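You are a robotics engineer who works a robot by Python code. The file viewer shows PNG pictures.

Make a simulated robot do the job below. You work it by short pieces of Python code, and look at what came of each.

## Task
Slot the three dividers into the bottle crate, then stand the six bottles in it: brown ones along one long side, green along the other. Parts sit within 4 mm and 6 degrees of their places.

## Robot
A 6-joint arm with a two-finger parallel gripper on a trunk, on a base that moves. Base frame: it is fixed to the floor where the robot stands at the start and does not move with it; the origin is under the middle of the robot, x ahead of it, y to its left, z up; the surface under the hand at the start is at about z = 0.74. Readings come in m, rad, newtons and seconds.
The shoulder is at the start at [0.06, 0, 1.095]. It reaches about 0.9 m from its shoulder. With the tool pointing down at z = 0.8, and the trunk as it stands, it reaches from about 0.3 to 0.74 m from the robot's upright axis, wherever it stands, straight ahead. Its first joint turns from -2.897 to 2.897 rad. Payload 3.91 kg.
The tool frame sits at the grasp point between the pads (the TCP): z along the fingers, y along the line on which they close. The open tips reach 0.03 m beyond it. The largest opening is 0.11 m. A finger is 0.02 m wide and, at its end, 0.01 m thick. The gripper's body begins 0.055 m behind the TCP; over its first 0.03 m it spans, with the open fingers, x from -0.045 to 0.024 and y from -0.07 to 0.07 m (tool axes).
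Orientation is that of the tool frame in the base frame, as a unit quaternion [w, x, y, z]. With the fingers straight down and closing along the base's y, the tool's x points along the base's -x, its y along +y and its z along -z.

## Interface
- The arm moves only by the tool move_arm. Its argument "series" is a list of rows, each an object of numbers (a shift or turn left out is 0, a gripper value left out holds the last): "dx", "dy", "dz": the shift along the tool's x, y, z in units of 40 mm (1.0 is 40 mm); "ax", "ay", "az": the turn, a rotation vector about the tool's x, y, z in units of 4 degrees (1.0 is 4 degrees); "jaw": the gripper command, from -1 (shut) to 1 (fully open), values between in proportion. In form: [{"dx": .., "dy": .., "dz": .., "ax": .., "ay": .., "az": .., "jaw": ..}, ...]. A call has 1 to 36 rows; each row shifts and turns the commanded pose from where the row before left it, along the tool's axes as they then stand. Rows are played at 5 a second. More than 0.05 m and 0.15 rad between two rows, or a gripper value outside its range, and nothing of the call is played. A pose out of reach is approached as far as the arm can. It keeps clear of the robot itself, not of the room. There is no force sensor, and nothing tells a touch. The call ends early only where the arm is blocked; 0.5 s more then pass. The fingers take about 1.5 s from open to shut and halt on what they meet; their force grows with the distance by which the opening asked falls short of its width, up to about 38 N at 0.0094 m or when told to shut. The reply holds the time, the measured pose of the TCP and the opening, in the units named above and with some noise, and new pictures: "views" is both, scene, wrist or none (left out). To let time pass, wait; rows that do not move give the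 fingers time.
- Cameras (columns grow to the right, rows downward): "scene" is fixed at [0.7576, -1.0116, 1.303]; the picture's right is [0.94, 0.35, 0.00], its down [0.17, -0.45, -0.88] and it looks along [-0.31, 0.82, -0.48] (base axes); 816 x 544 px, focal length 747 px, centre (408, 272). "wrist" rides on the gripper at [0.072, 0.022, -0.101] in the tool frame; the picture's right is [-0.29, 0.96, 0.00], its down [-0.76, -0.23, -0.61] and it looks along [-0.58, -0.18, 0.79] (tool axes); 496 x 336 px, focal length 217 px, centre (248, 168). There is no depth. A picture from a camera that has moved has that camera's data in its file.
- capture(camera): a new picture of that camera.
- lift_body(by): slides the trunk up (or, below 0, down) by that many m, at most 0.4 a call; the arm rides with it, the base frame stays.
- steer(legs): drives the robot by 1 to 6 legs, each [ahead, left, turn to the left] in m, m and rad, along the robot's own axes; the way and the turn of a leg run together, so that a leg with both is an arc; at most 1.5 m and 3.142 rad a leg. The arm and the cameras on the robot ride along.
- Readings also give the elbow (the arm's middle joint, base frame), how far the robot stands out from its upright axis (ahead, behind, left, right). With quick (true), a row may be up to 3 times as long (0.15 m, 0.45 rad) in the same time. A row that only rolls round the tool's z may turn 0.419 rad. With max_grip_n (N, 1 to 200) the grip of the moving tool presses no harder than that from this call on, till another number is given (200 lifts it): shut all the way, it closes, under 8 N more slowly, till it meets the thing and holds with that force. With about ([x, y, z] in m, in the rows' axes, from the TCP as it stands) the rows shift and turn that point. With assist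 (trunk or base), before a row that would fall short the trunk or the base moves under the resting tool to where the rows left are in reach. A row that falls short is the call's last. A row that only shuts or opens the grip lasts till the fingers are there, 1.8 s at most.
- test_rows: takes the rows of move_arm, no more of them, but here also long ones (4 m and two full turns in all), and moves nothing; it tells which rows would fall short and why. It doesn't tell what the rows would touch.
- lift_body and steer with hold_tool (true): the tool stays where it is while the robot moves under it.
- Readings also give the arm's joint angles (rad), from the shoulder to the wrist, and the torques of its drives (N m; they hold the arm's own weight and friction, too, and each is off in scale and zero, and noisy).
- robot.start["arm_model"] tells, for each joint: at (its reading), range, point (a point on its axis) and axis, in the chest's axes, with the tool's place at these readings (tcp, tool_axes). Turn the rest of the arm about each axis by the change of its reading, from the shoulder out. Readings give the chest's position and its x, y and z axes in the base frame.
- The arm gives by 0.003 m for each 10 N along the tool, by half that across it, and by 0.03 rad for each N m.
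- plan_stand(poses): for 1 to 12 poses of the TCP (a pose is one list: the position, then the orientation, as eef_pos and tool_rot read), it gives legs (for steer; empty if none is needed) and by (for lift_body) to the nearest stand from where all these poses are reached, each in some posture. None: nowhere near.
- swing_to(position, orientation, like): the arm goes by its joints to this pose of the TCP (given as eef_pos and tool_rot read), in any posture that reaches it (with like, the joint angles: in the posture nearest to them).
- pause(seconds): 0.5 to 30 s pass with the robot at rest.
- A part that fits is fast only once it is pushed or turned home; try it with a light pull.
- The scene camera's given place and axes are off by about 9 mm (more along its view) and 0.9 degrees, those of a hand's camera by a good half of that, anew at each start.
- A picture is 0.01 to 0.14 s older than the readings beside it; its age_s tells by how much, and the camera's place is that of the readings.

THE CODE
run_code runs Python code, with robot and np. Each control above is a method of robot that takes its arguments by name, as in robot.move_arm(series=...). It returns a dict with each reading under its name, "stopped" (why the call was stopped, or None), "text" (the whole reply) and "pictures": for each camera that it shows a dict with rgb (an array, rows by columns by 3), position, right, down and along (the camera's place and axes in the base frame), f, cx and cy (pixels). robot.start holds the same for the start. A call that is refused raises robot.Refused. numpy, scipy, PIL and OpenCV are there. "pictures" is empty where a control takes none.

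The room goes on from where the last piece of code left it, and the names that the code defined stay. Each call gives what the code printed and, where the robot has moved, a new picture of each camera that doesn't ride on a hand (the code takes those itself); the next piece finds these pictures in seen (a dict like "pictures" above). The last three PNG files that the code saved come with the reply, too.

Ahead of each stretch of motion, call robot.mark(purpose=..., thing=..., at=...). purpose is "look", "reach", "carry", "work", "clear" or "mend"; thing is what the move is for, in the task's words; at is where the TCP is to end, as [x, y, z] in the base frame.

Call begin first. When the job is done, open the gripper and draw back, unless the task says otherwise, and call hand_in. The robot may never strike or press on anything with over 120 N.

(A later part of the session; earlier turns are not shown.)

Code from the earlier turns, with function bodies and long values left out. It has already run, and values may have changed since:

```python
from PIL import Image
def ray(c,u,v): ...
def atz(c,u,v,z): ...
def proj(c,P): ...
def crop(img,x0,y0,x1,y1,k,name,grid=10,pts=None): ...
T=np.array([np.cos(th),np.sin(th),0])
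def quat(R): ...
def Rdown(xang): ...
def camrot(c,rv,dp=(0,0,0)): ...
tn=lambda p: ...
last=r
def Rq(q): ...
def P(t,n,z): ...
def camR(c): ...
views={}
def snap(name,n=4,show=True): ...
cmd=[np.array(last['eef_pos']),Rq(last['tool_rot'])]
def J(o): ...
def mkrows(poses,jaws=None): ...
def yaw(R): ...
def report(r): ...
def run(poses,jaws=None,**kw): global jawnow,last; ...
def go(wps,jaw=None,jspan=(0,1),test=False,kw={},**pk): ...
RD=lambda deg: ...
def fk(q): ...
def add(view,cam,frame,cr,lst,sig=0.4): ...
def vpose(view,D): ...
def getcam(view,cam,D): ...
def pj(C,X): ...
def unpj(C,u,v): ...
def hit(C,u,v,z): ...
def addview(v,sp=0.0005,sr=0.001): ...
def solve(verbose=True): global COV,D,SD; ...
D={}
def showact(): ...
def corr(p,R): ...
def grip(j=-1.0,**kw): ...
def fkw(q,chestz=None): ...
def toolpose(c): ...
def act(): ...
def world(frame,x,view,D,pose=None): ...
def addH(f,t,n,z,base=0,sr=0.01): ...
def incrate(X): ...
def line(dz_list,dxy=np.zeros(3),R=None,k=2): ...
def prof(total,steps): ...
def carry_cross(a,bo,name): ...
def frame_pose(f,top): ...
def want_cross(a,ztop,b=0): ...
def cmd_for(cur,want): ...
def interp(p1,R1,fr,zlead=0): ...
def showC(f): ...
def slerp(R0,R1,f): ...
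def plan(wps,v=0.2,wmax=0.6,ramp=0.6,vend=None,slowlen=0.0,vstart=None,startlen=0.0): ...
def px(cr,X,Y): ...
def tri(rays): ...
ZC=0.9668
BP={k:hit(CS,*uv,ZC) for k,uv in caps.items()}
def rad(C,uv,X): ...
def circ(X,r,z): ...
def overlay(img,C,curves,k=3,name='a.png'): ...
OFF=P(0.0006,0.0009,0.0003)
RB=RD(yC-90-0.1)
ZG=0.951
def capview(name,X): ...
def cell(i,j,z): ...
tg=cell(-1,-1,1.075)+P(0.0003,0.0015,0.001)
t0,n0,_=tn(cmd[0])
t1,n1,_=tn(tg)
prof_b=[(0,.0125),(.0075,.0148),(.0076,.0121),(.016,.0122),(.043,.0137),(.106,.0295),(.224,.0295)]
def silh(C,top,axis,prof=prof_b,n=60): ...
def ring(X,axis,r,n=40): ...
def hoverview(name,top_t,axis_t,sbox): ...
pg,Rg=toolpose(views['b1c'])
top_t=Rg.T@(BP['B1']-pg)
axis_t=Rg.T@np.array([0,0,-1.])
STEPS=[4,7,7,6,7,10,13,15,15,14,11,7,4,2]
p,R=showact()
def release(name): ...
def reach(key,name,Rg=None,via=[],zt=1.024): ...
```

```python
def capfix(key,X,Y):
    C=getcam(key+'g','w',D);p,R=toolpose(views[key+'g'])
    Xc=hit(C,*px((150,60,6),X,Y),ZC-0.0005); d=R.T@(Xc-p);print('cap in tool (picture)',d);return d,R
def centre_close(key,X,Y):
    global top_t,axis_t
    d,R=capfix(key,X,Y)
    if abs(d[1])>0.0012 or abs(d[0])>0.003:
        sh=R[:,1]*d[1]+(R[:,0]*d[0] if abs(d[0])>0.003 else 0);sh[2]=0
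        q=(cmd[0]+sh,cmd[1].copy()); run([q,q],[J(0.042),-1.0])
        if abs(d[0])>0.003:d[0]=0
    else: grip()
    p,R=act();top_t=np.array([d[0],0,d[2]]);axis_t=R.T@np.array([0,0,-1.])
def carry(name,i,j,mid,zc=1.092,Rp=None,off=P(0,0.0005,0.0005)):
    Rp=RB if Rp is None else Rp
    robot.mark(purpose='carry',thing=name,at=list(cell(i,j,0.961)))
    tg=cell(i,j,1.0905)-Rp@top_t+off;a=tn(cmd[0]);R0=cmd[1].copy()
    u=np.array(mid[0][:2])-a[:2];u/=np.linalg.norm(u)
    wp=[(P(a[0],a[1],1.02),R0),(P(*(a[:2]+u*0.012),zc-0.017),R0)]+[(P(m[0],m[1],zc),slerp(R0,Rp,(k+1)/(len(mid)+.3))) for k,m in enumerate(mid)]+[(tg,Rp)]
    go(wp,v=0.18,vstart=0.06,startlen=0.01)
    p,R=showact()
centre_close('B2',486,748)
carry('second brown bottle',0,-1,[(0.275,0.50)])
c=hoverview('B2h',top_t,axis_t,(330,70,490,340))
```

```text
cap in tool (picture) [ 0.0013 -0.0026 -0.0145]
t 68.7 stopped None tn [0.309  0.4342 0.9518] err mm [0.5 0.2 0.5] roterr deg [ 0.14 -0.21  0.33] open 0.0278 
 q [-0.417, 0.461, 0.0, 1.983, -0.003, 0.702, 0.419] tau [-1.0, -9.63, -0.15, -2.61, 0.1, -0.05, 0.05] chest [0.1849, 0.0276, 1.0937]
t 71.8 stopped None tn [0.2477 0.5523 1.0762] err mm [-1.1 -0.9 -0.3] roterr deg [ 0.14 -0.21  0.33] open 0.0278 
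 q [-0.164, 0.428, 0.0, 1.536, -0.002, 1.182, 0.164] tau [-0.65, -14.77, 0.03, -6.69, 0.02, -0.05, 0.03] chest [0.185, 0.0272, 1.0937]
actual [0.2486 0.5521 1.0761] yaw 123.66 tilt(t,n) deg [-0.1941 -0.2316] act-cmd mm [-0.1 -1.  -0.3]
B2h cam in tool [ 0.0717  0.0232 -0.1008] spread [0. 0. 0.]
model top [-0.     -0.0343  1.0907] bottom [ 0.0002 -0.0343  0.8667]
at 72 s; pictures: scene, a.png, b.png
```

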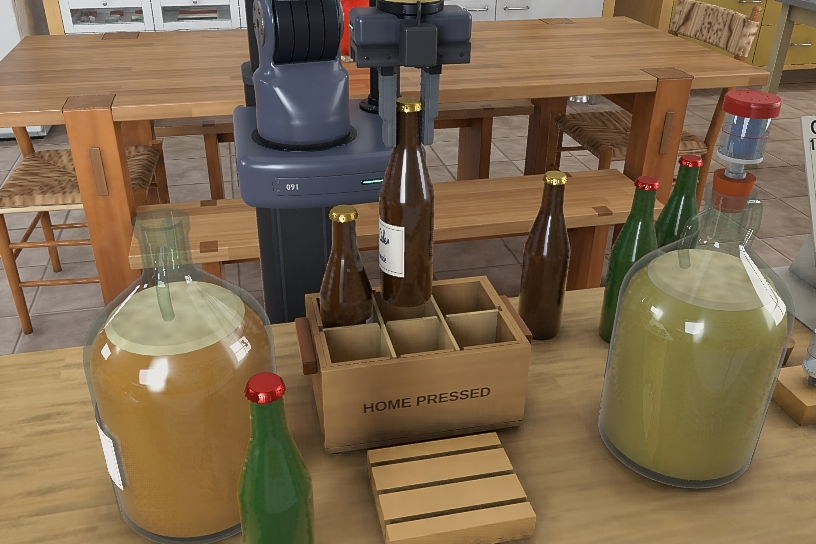

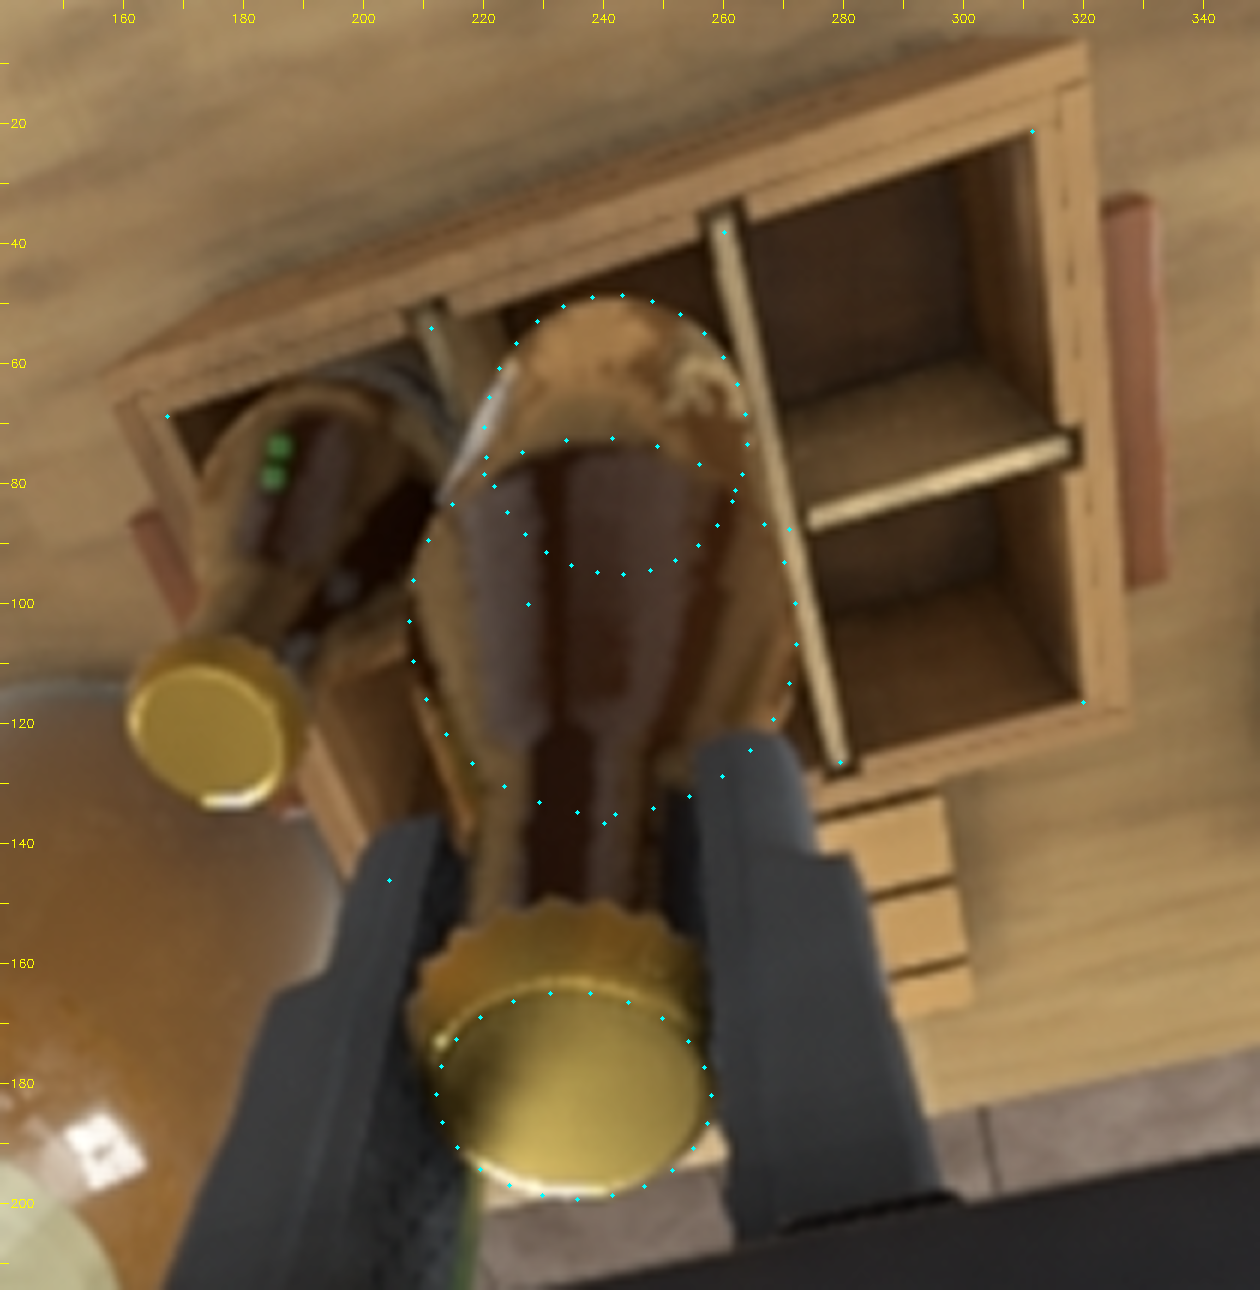

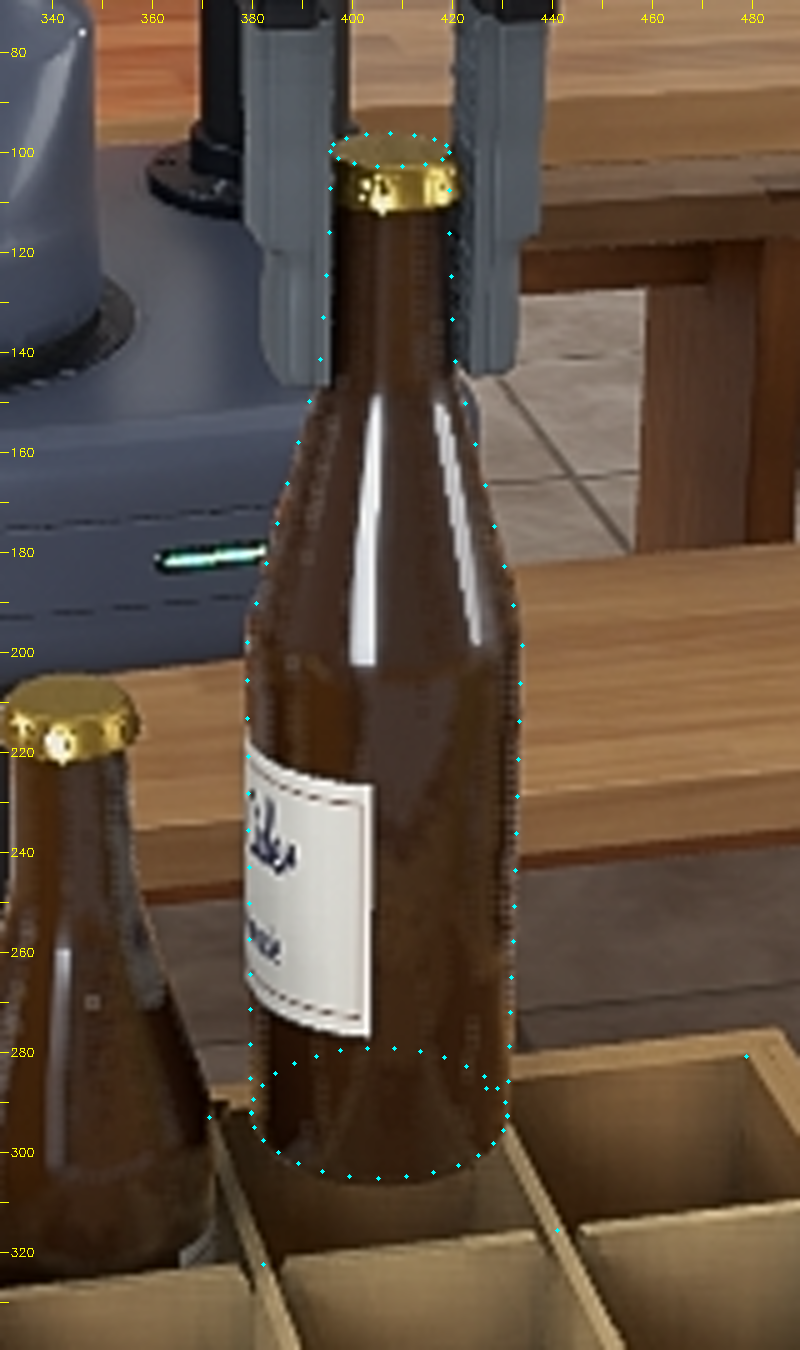

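```python
def lower(name,da,db):
    p,R=act();ztop=(p+R@top_t)[2];e0=p[2]-cmd[0][2]
    run(line(prof(-(ztop-0.9772+0.0025),STEPS),P(da,db,0)));p,R=showact()
    top=incrate(p+R@top_t);print('top',top,'unload mm',1000*(p[2]-cmd[0][2]-e0))
    c=snap(name,show=False);crop(c['simg'],280,150,560,380,4,'b.png')
    return last['stopped'] is None and abs(top[2]-0.9772)<0.002
ok=lower('B2d',-0.0005,0.0)
if ok:
    release('second brown bottle')
    OFF=P(0,0.001,0)
    c=reach('B3','third brown bottle')
```

```text
t 74.8 stopped None tn [0.2475 0.5519 0.9611] err mm [-0.8 -1.3  0.6] roterr deg [ 0.14 -0.21  0.33] open 0.0277 
 q [-0.162, 0.618, 0.0, 1.658, -0.003, 0.869, 0.162] tau [0.0, -13.96, 0.14, -2.96, 0.08, -0.11, 0.01] chest [0.185, 0.0273, 1.0939]
actual [0.2478 0.5525 0.9623] yaw 123.72 tilt(t,n) deg [-0.2618 -0.2622] act-cmd mm [-0.4 -0.6  1.8]
top [-0.0008 -0.034   0.9769] unload mm 2.1624410982906683
B2d cam in tool [ 0.0705  0.0225 -0.1028] spread [0. 0. 0.]
t 75.6 stopped None tn [0.2469 0.5512 0.9596] err mm [-1.3 -1.9 -0.9] roterr deg [ 0.14 -0.21  0.33] open 0.0538 
 q [-0.162, 0.621, 0.0, 1.662, -0.003, 0.862, 0.162] tau [-0.38, -14.59, 0.22, -3.85, 0.01, -0.1, 0.09] chest [0.1849, 0.0273, 1.0937]
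t 78.7 stopped None tn [0.4505 0.4726 0.9511] err mm [-0.9 -2.2  0.1] roterr deg [ 0.14 -0.21  0.33] open 0.0538 
 q [-0.672, 0.667, 0.0, 1.614, -0.002, 0.864, 0.67] tau [-0.39, -14.96, -0.07, -4.24, 0.03, -0.04, 0.02] chest [0.1865, 0.0281, 1.0947]
actual [0.4505 0.4738 0.9519] yaw 123.72 tilt(t,n) deg [-0.2558 -0.2083] act-cmd mm [-0.8 -0.9  0.9]
cap in tool [ 0.0001  0.0007 -0.0149]
B3g cam in tool [ 0.0698  0.0222 -0.1022] spread [0. 0. 0.]
at 79 s; pictures: scene, b.png, a.png
```

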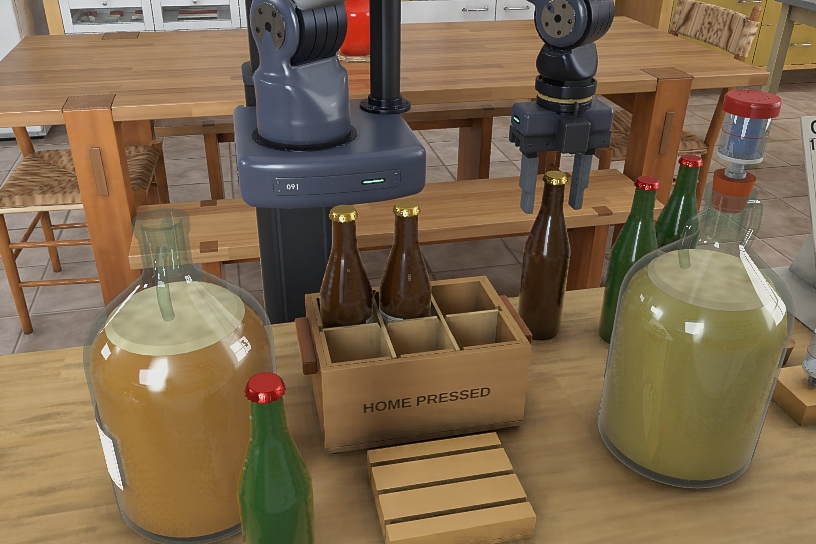

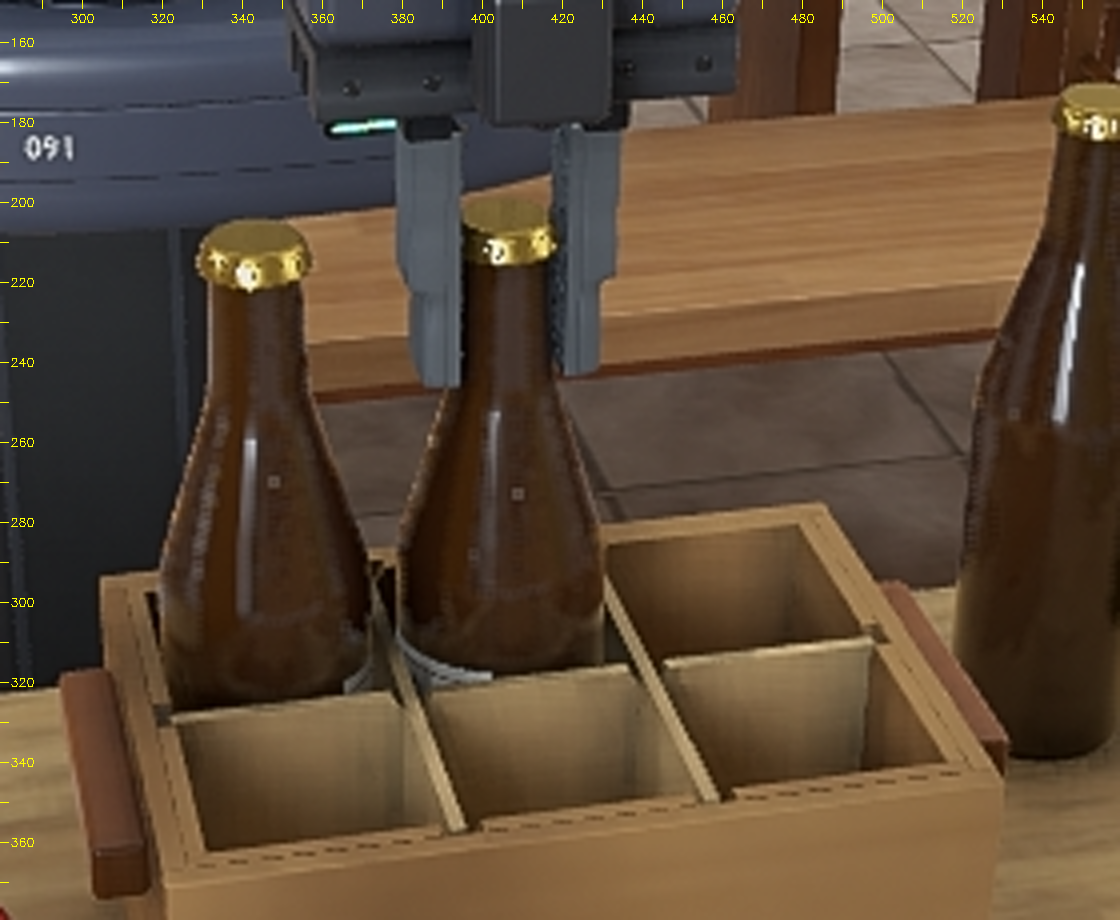

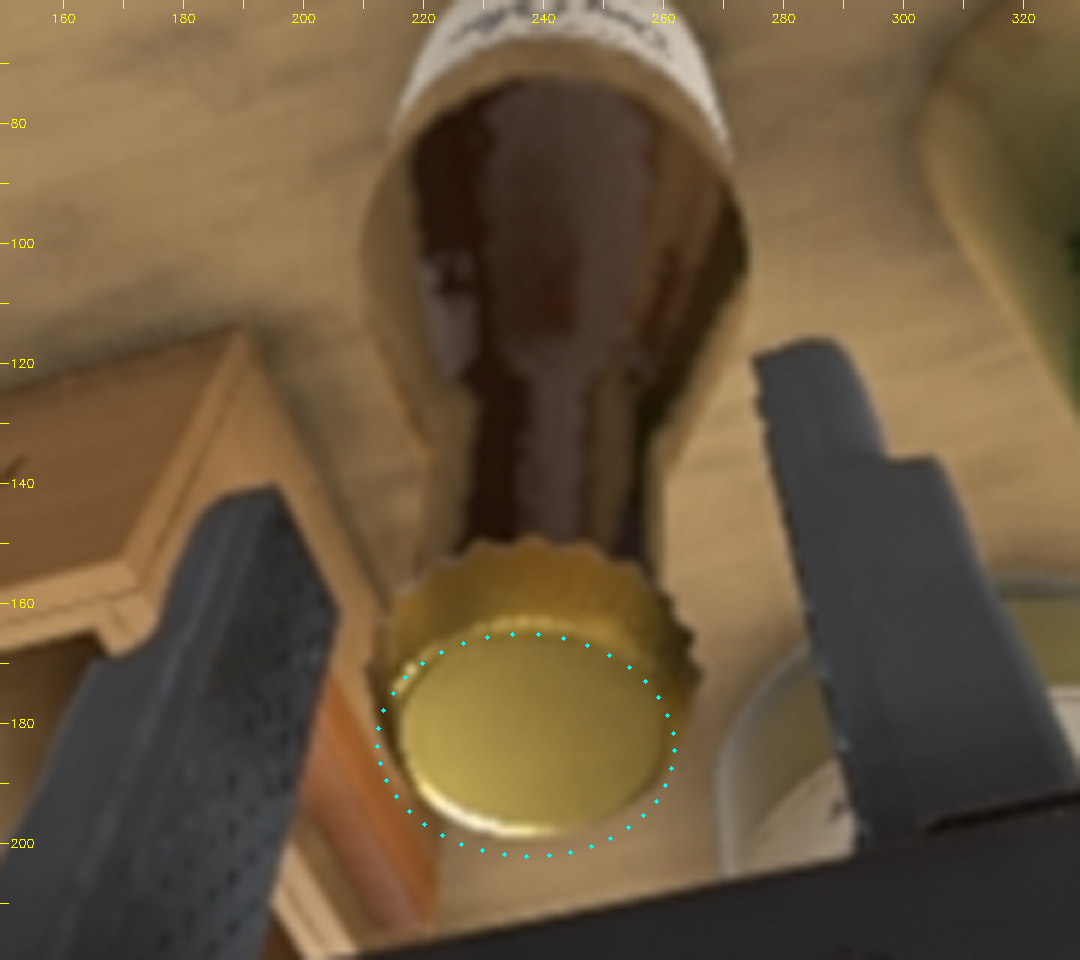

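```python
centre_close('B3',531,730)
carry('third brown bottle',1,-1,[(0.375,0.515)],off=P(0.0003,0.0008,0.0005))
c=hoverview('B3h',top_t,axis_t,(390,70,550,340))
```

```text
cap in tool (picture) [ 0.0021  0.0018 -0.0144]
t 79.6 stopped None tn [0.4524 0.4733 0.9521] err mm [-0.8 -1.4  1.1] roterr deg [ 0.34 -0.32  0.18] open 0.028 
 q [-0.675, 0.672, 0.0, 1.606, -0.002, 0.869, 0.674] tau [-0.37, -15.91, 0.05, -4.02, -0.03, -0.28, 0.03] chest [0.1865, 0.0281, 1.0947]
t 82.2 stopped None tn [0.3165 0.5507 1.0767] err mm [-0.4 -2.4  0.1] roterr deg [ 0.34 -0.32  0.18] open 0.028 
 q [-0.318, 0.471, 0.0, 1.475, -0.003, 1.201, 0.318] tau [-0.79, -16.18, -0.17, -7.22, -0.01, -0.02, 0.12] chest [0.1864, 0.0276, 1.0947]
actual [0.3167 0.5519 1.0762] yaw 123.65 tilt(t,n) deg [-0.309  -0.3203] act-cmd mm [-0.2 -1.1 -0.4]
B3h cam in tool [ 0.0701  0.0216 -0.1001] spread [0. 0. 0.]
model top [ 0.068  -0.0342  1.0906] bottom [ 0.0682 -0.0343  0.8666]
at 82 s; pictures: scene, a.png, b.png
```

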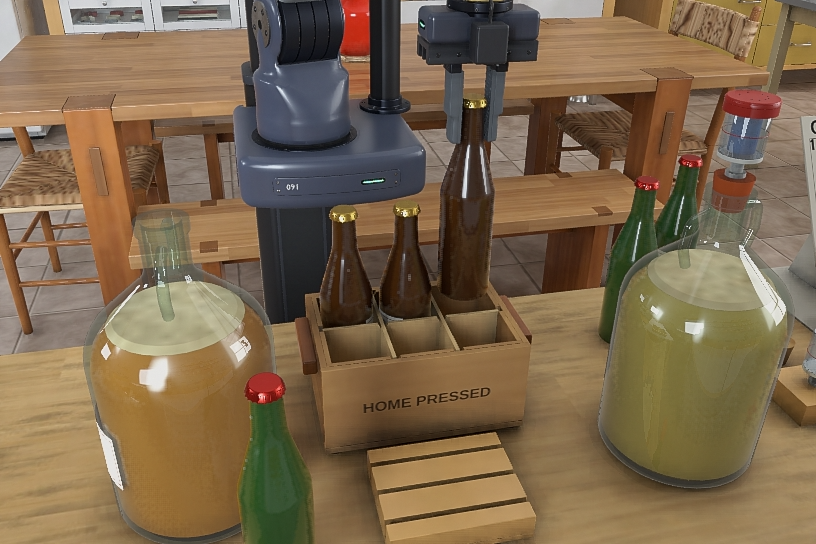

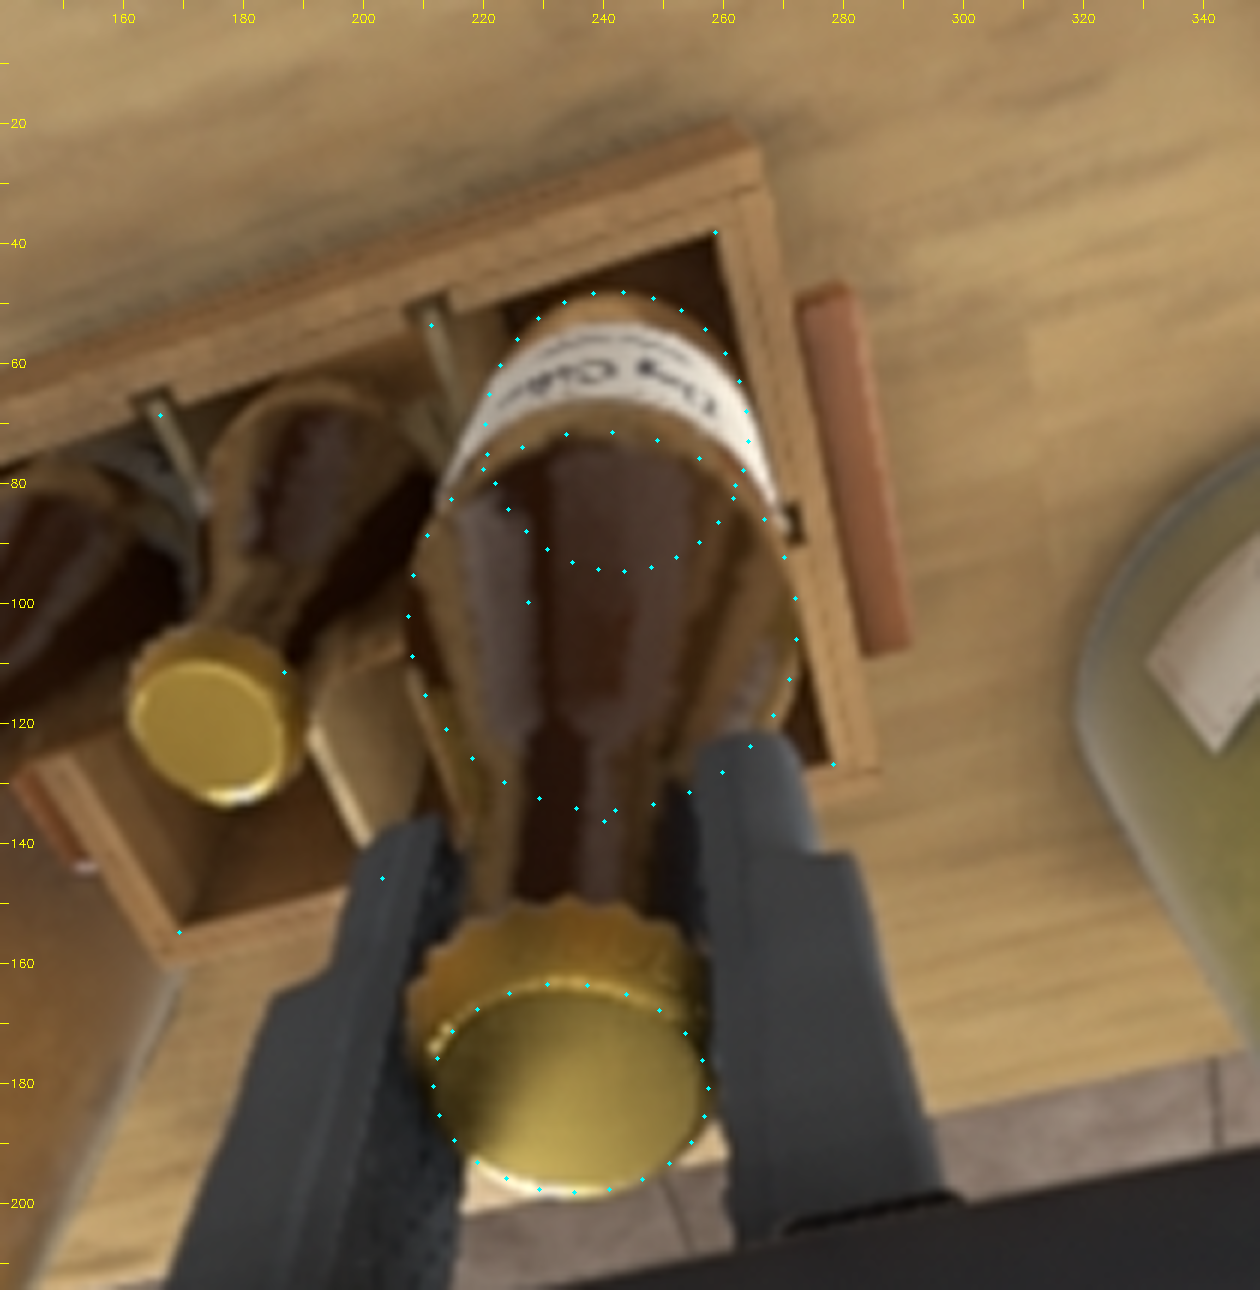

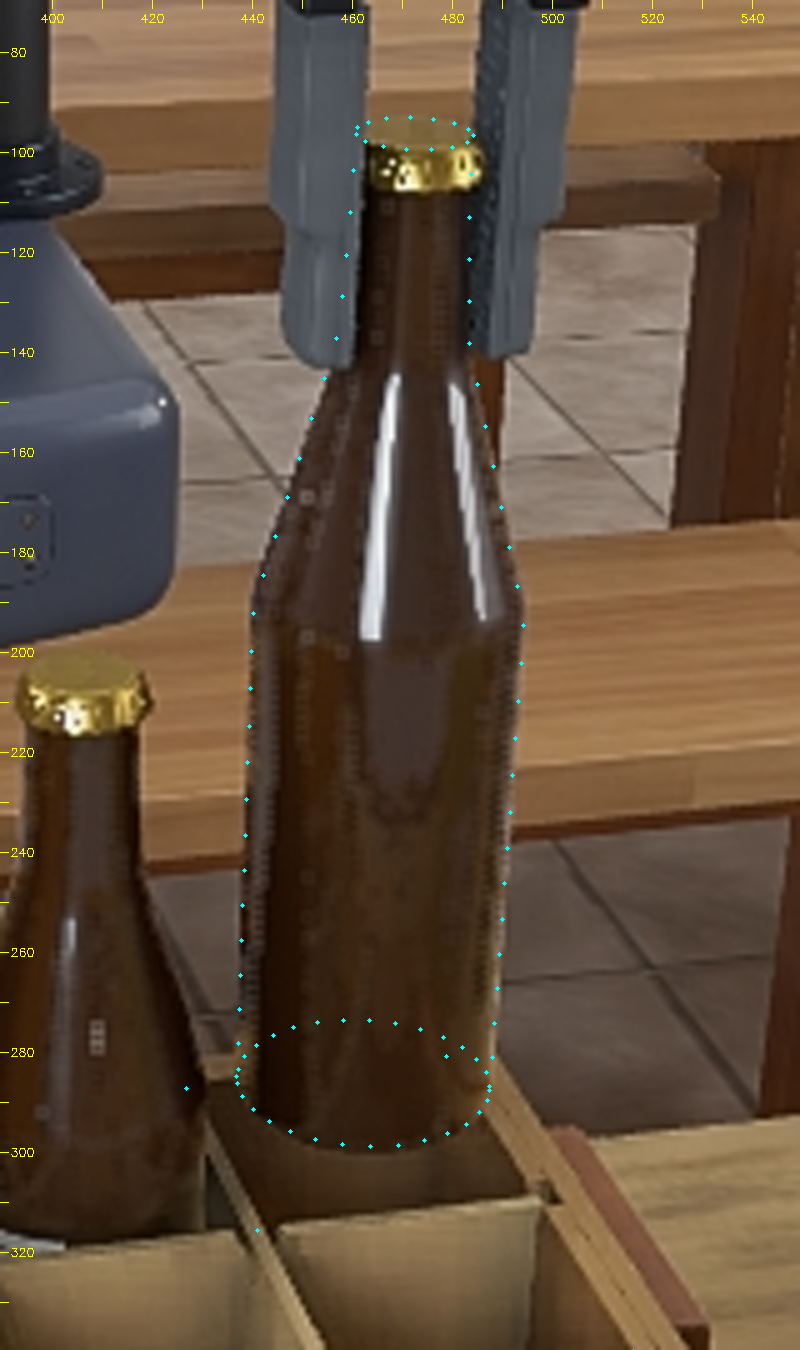

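```python
ok=lower('B3d',-0.0003,0.0)
if ok:
    release('third brown bottle')
    OFF=P(0.0006,0.0005,-0.0003)
    c=reach('G1','first green bottle')
    Image.fromarray(c['img']).resize((1488,1008),Image.BICUBIC).save('w.png')
```

```text
t 85.4 stopped None tn [0.315  0.5528 0.9618] err mm [-1.6 -0.2  1.1] roterr deg [ 0.04 -0.16  0.08] open 0.028 
 q [-0.314, 0.653, 0.0, 1.595, -0.003, 0.895, 0.314] tau [-0.59, -13.04, 0.25, -3.34, -0.14, 0.19, 0.09] chest [0.1864, 0.0277, 1.0948]
actual [0.3158 0.5538 0.9622] yaw 123.68 tilt(t,n) deg [-0.183  -0.0785] act-cmd mm [-0.7  0.8  1.5]
top [ 0.0671 -0.0323  0.9767] unload mm 1.9631086315434754
B3d cam in tool [ 0.0701  0.0228 -0.1014] spread [0. 0. 0.]
t 86.2 stopped None tn [0.3151 0.553  0.9591] err mm [-1.4 -0.1 -1.6] roterr deg [ 0.09 -0.31  0.08] open 0.0538 
 q [-0.314, 0.658, 0.0, 1.595, -0.005, 0.892, 0.316] tau [-0.2, -14.92, 0.11, -4.12, 0.01, -0.07, 0.05] chest [0.1863, 0.0277, 1.0947]
t 89.1 stopped None tn [0.5543 0.5086 0.949 ] err mm [-1.2 -1.4 -1.7] roterr deg [ 0.09 -0.31  0.08] open 0.0538 
 q [-0.782, 0.871, 0.0, 1.229, -0.002, 1.045, 0.782] tau [-0.58, -18.48, 0.01, -5.28, 0.04, -0.02, 0.02] chest [0.1868, 0.0281, 1.0947]
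actual [0.5552 0.509  0.9502] yaw 123.60 tilt(t,n) deg [-0.3212 -0.2051] act-cmd mm [-0.4 -1.  -0.5]
cap in tool [-0.0004 -0.0003 -0.0166]
G1g cam in tool [ 0.071   0.023  -0.1027] spread [0. 0. 0.]
at 89 s; pictures: scene, b.png, a.png, w.png
```

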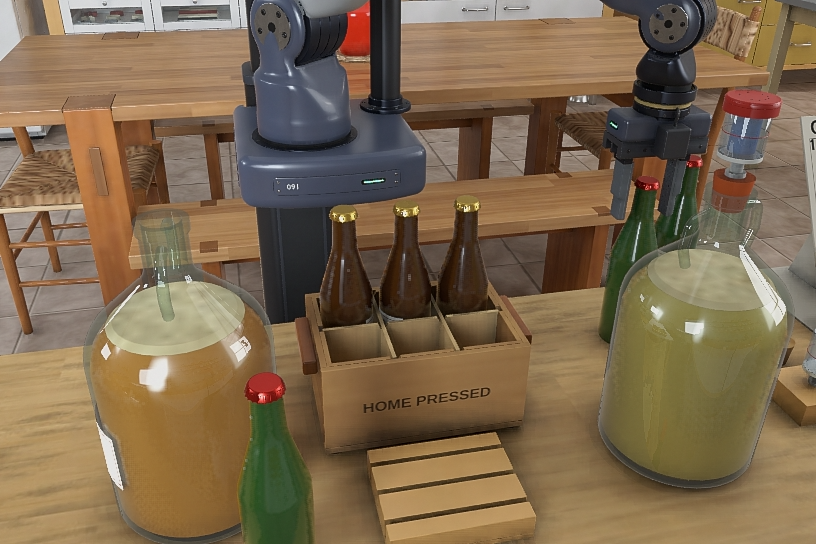

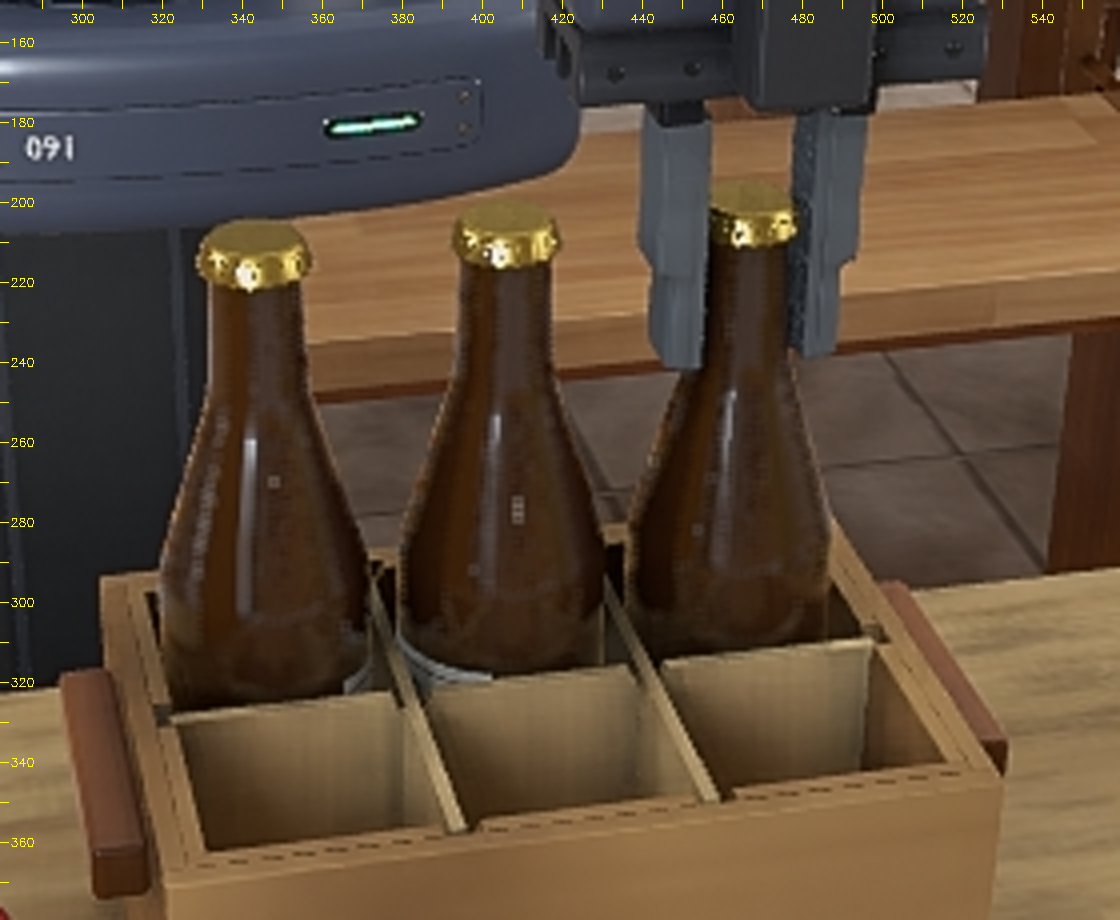

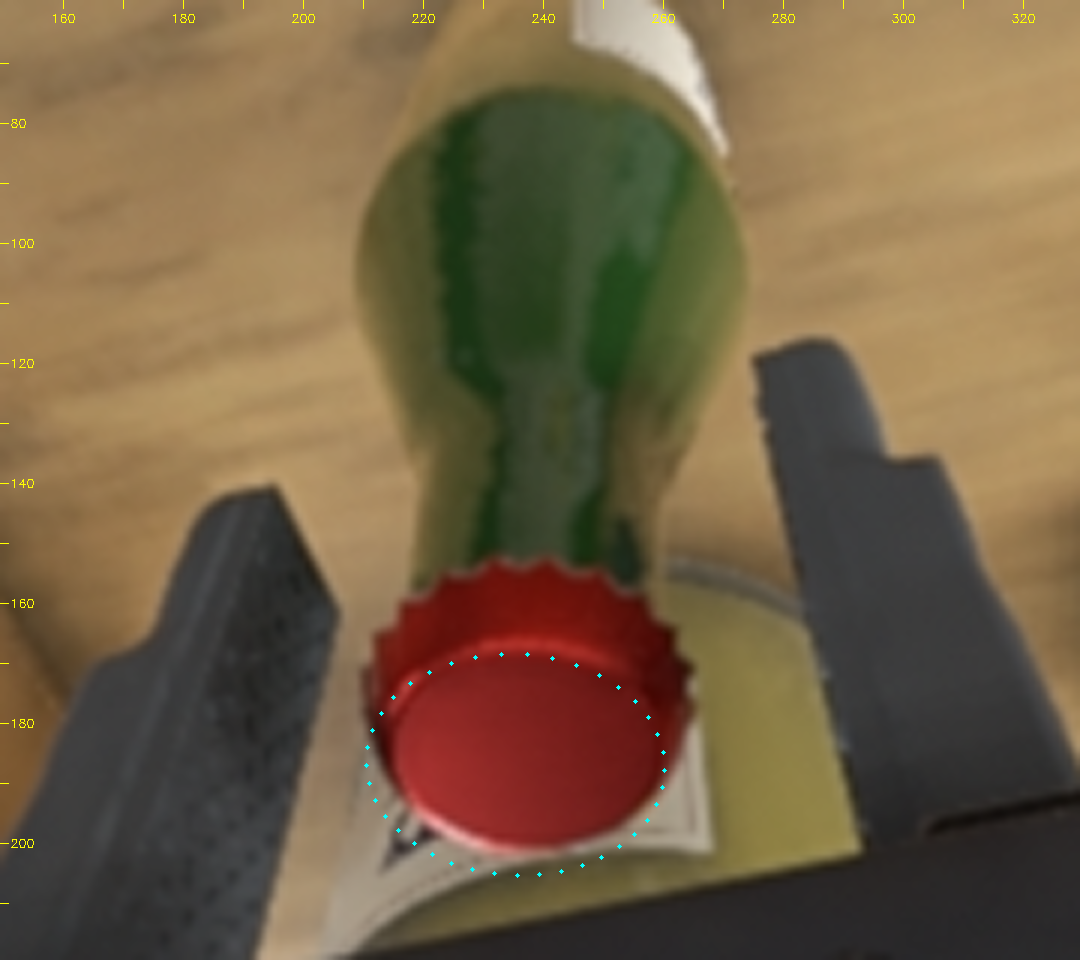

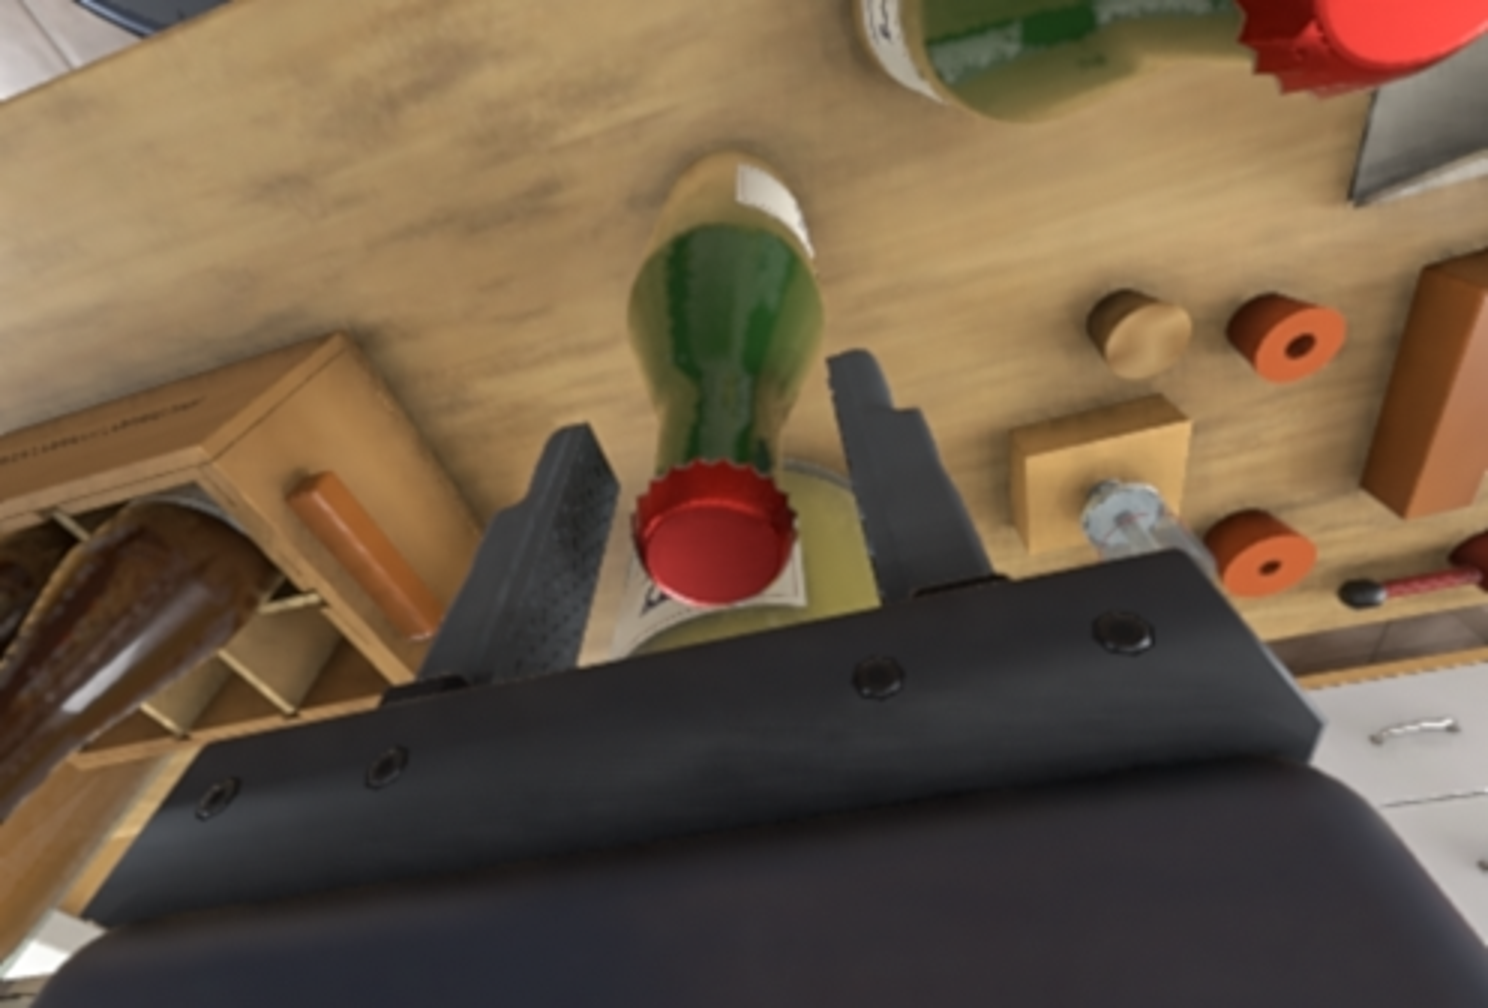

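```python
centre_close('G1',529,748)
carry('first green bottle',0,1,[(0.47,0.553),(0.39,0.613),(0.315,0.636)],zc=1.098,off=P(0.0003,0.0008,0.0005))
c=hoverview('G1h',top_t,axis_t,(340,90,500,370))
```

```text
cap in tool (picture) [ 0.0015  0.0015 -0.0161]
t 90.0 stopped None tn [0.5573 0.5094 0.9507] err mm [ 0.2 -0.6  0. ] roterr deg [ 0.1  -0.06  0.23] open 0.0288 
 q [-0.784, 0.874, 0.0, 1.223, 0.003, 1.045, 0.78] tau [-0.26, -18.91, -0.22, -4.09, 0.07, -0.02, -0.01] chest [0.1869, 0.0281, 1.0947]
t 94.4 stopped None tn [0.2493 0.622  1.0738] err mm [-0.9  0.6 -1.1] roterr deg [ 0.24 -0.27  0.23] open 0.0288 
 q [-0.141, 0.6, 0.0, 1.285, -0.002, 1.26, 0.14] tau [-1.05, -18.24, -0.02, -6.9, 0.03, -0.16, 0.11] chest [0.1865, 0.0269, 1.0942]
actual [0.2498 0.6219 1.0745] yaw 123.70 tilt(t,n) deg [-0.1805 -0.2616] act-cmd mm [-0.5  0.5 -0.4]
G1h cam in tool [ 0.0718  0.0218 -0.1023] spread [0. 0. 0.]
model top [-0.0001  0.0353  1.0906] bottom [-0.0008  0.035   0.8666]
at 94 s; pictures: scene, a.png, b.png
```

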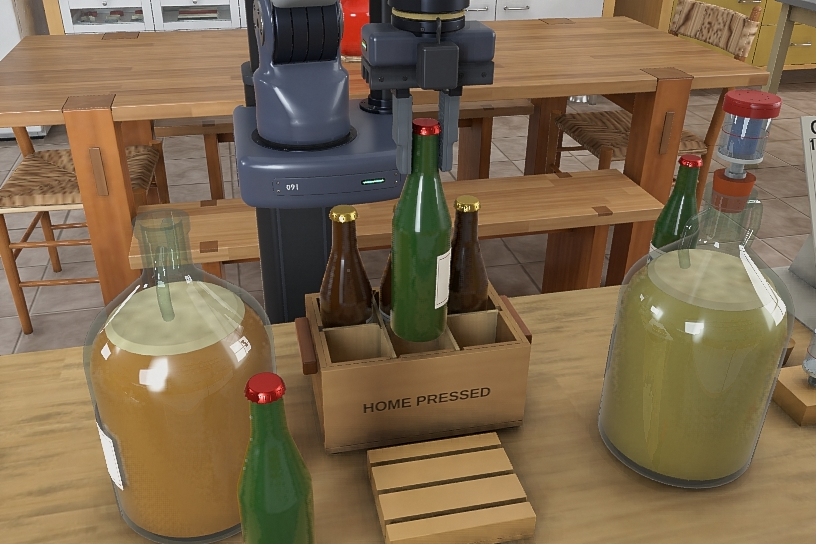

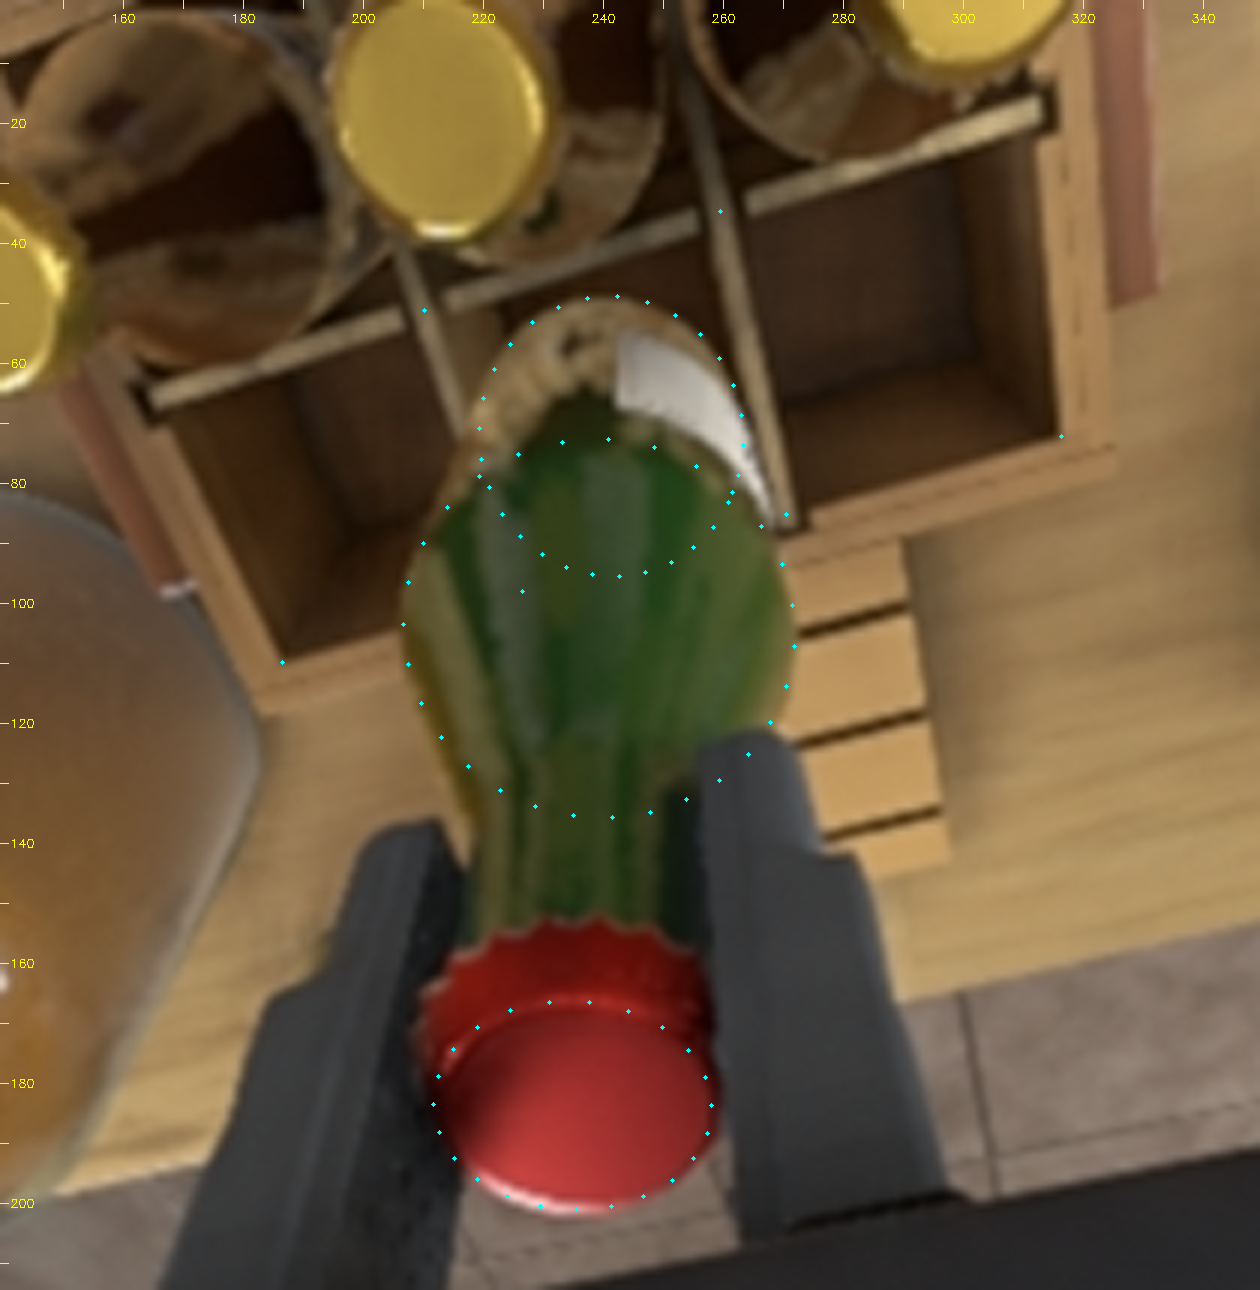

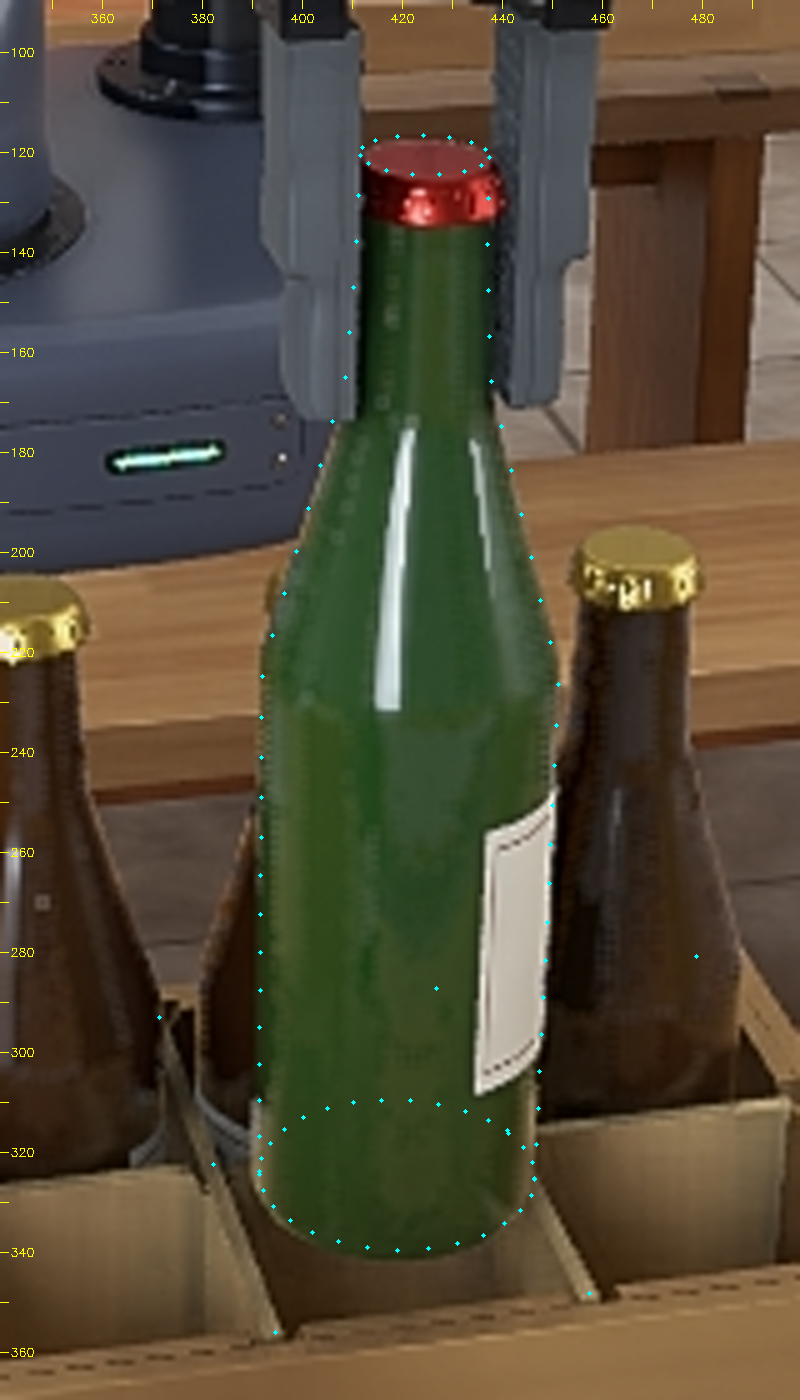

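```python
Cg=getcam('G1g','w',D);print('sign foot',tn(hit(Cg,1355/3,203/3,0.741)),tn(hit(Cg,1378/3,90/3,0.741)))
ok=lower('G1d',0.0007,-0.0015)
if ok:
    release('first green bottle')
    OFF=P(0.0014,0.0,0.0)
    c=reach('G2','second green bottle',zt=1.03)
```

```text
sign foot [0.8262 0.574  0.741 ] [0.8228 0.5291 0.741 ]
t 97.5 stopped None tn [0.2496 0.6189 0.9616] err mm [-1.3 -1.1  2.6] roterr deg [ 0.3  -0.17  0.23] open 0.0288 
 q [-0.143, 0.756, 0.0, 1.412, 0.0, 0.977, 0.141] tau [-0.58, -16.51, 0.26, -3.99, 0.04, -0.24, 0.14] chest [0.1862, 0.0271, 1.0944]
actual [0.2508 0.6201 0.9617] yaw 123.68 tilt(t,n) deg [-0.0751 -0.2643] act-cmd mm [-0.2  0.1  2.6]
top [0.0009 0.0334 0.9777] unload mm 3.0247523339252957
G1d cam in tool [ 0.0696  0.023  -0.1014] spread [0. 0. 0.]
t 98.2 stopped None tn [0.2496 0.6183 0.9574] err mm [-1.3 -1.6 -1.6] roterr deg [ 0.3  -0.17  0.23] open 0.0537 
 q [-0.143, 0.759, 0.0, 1.414, -0.002, 0.97, 0.141] tau [-0.44, -16.86, 0.02, -4.46, -0.01, -0.07, 0.07] chest [0.1864, 0.027, 1.0942]
t 102.6 stopped None tn [0.6497 0.4483 0.9485] err mm [-0.5 -0.6 -2.5] roterr deg [ 0.3  -0.17  0.23] open 0.0537 
 q [-0.972, 0.958, 0.0, 1.065, 0.002, 1.121, 0.969] tau [-0.7, -19.65, 0.19, -5.35, 0.08, -0.01, 0.03] chest [0.1866, 0.0284, 1.0956]
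actual [0.6497 0.4497 0.9491] yaw 123.68 tilt(t,n) deg [-0.1218 -0.2363] act-cmd mm [-0.6  0.8 -1.9]
cap in tool [ 0.0009 -0.0008 -0.0177]
G2g cam in tool [ 0.0697  0.0219 -0.1017] spread [0. 0. 0.]
at 103 s; pictures: scene, b.png, a.png
```

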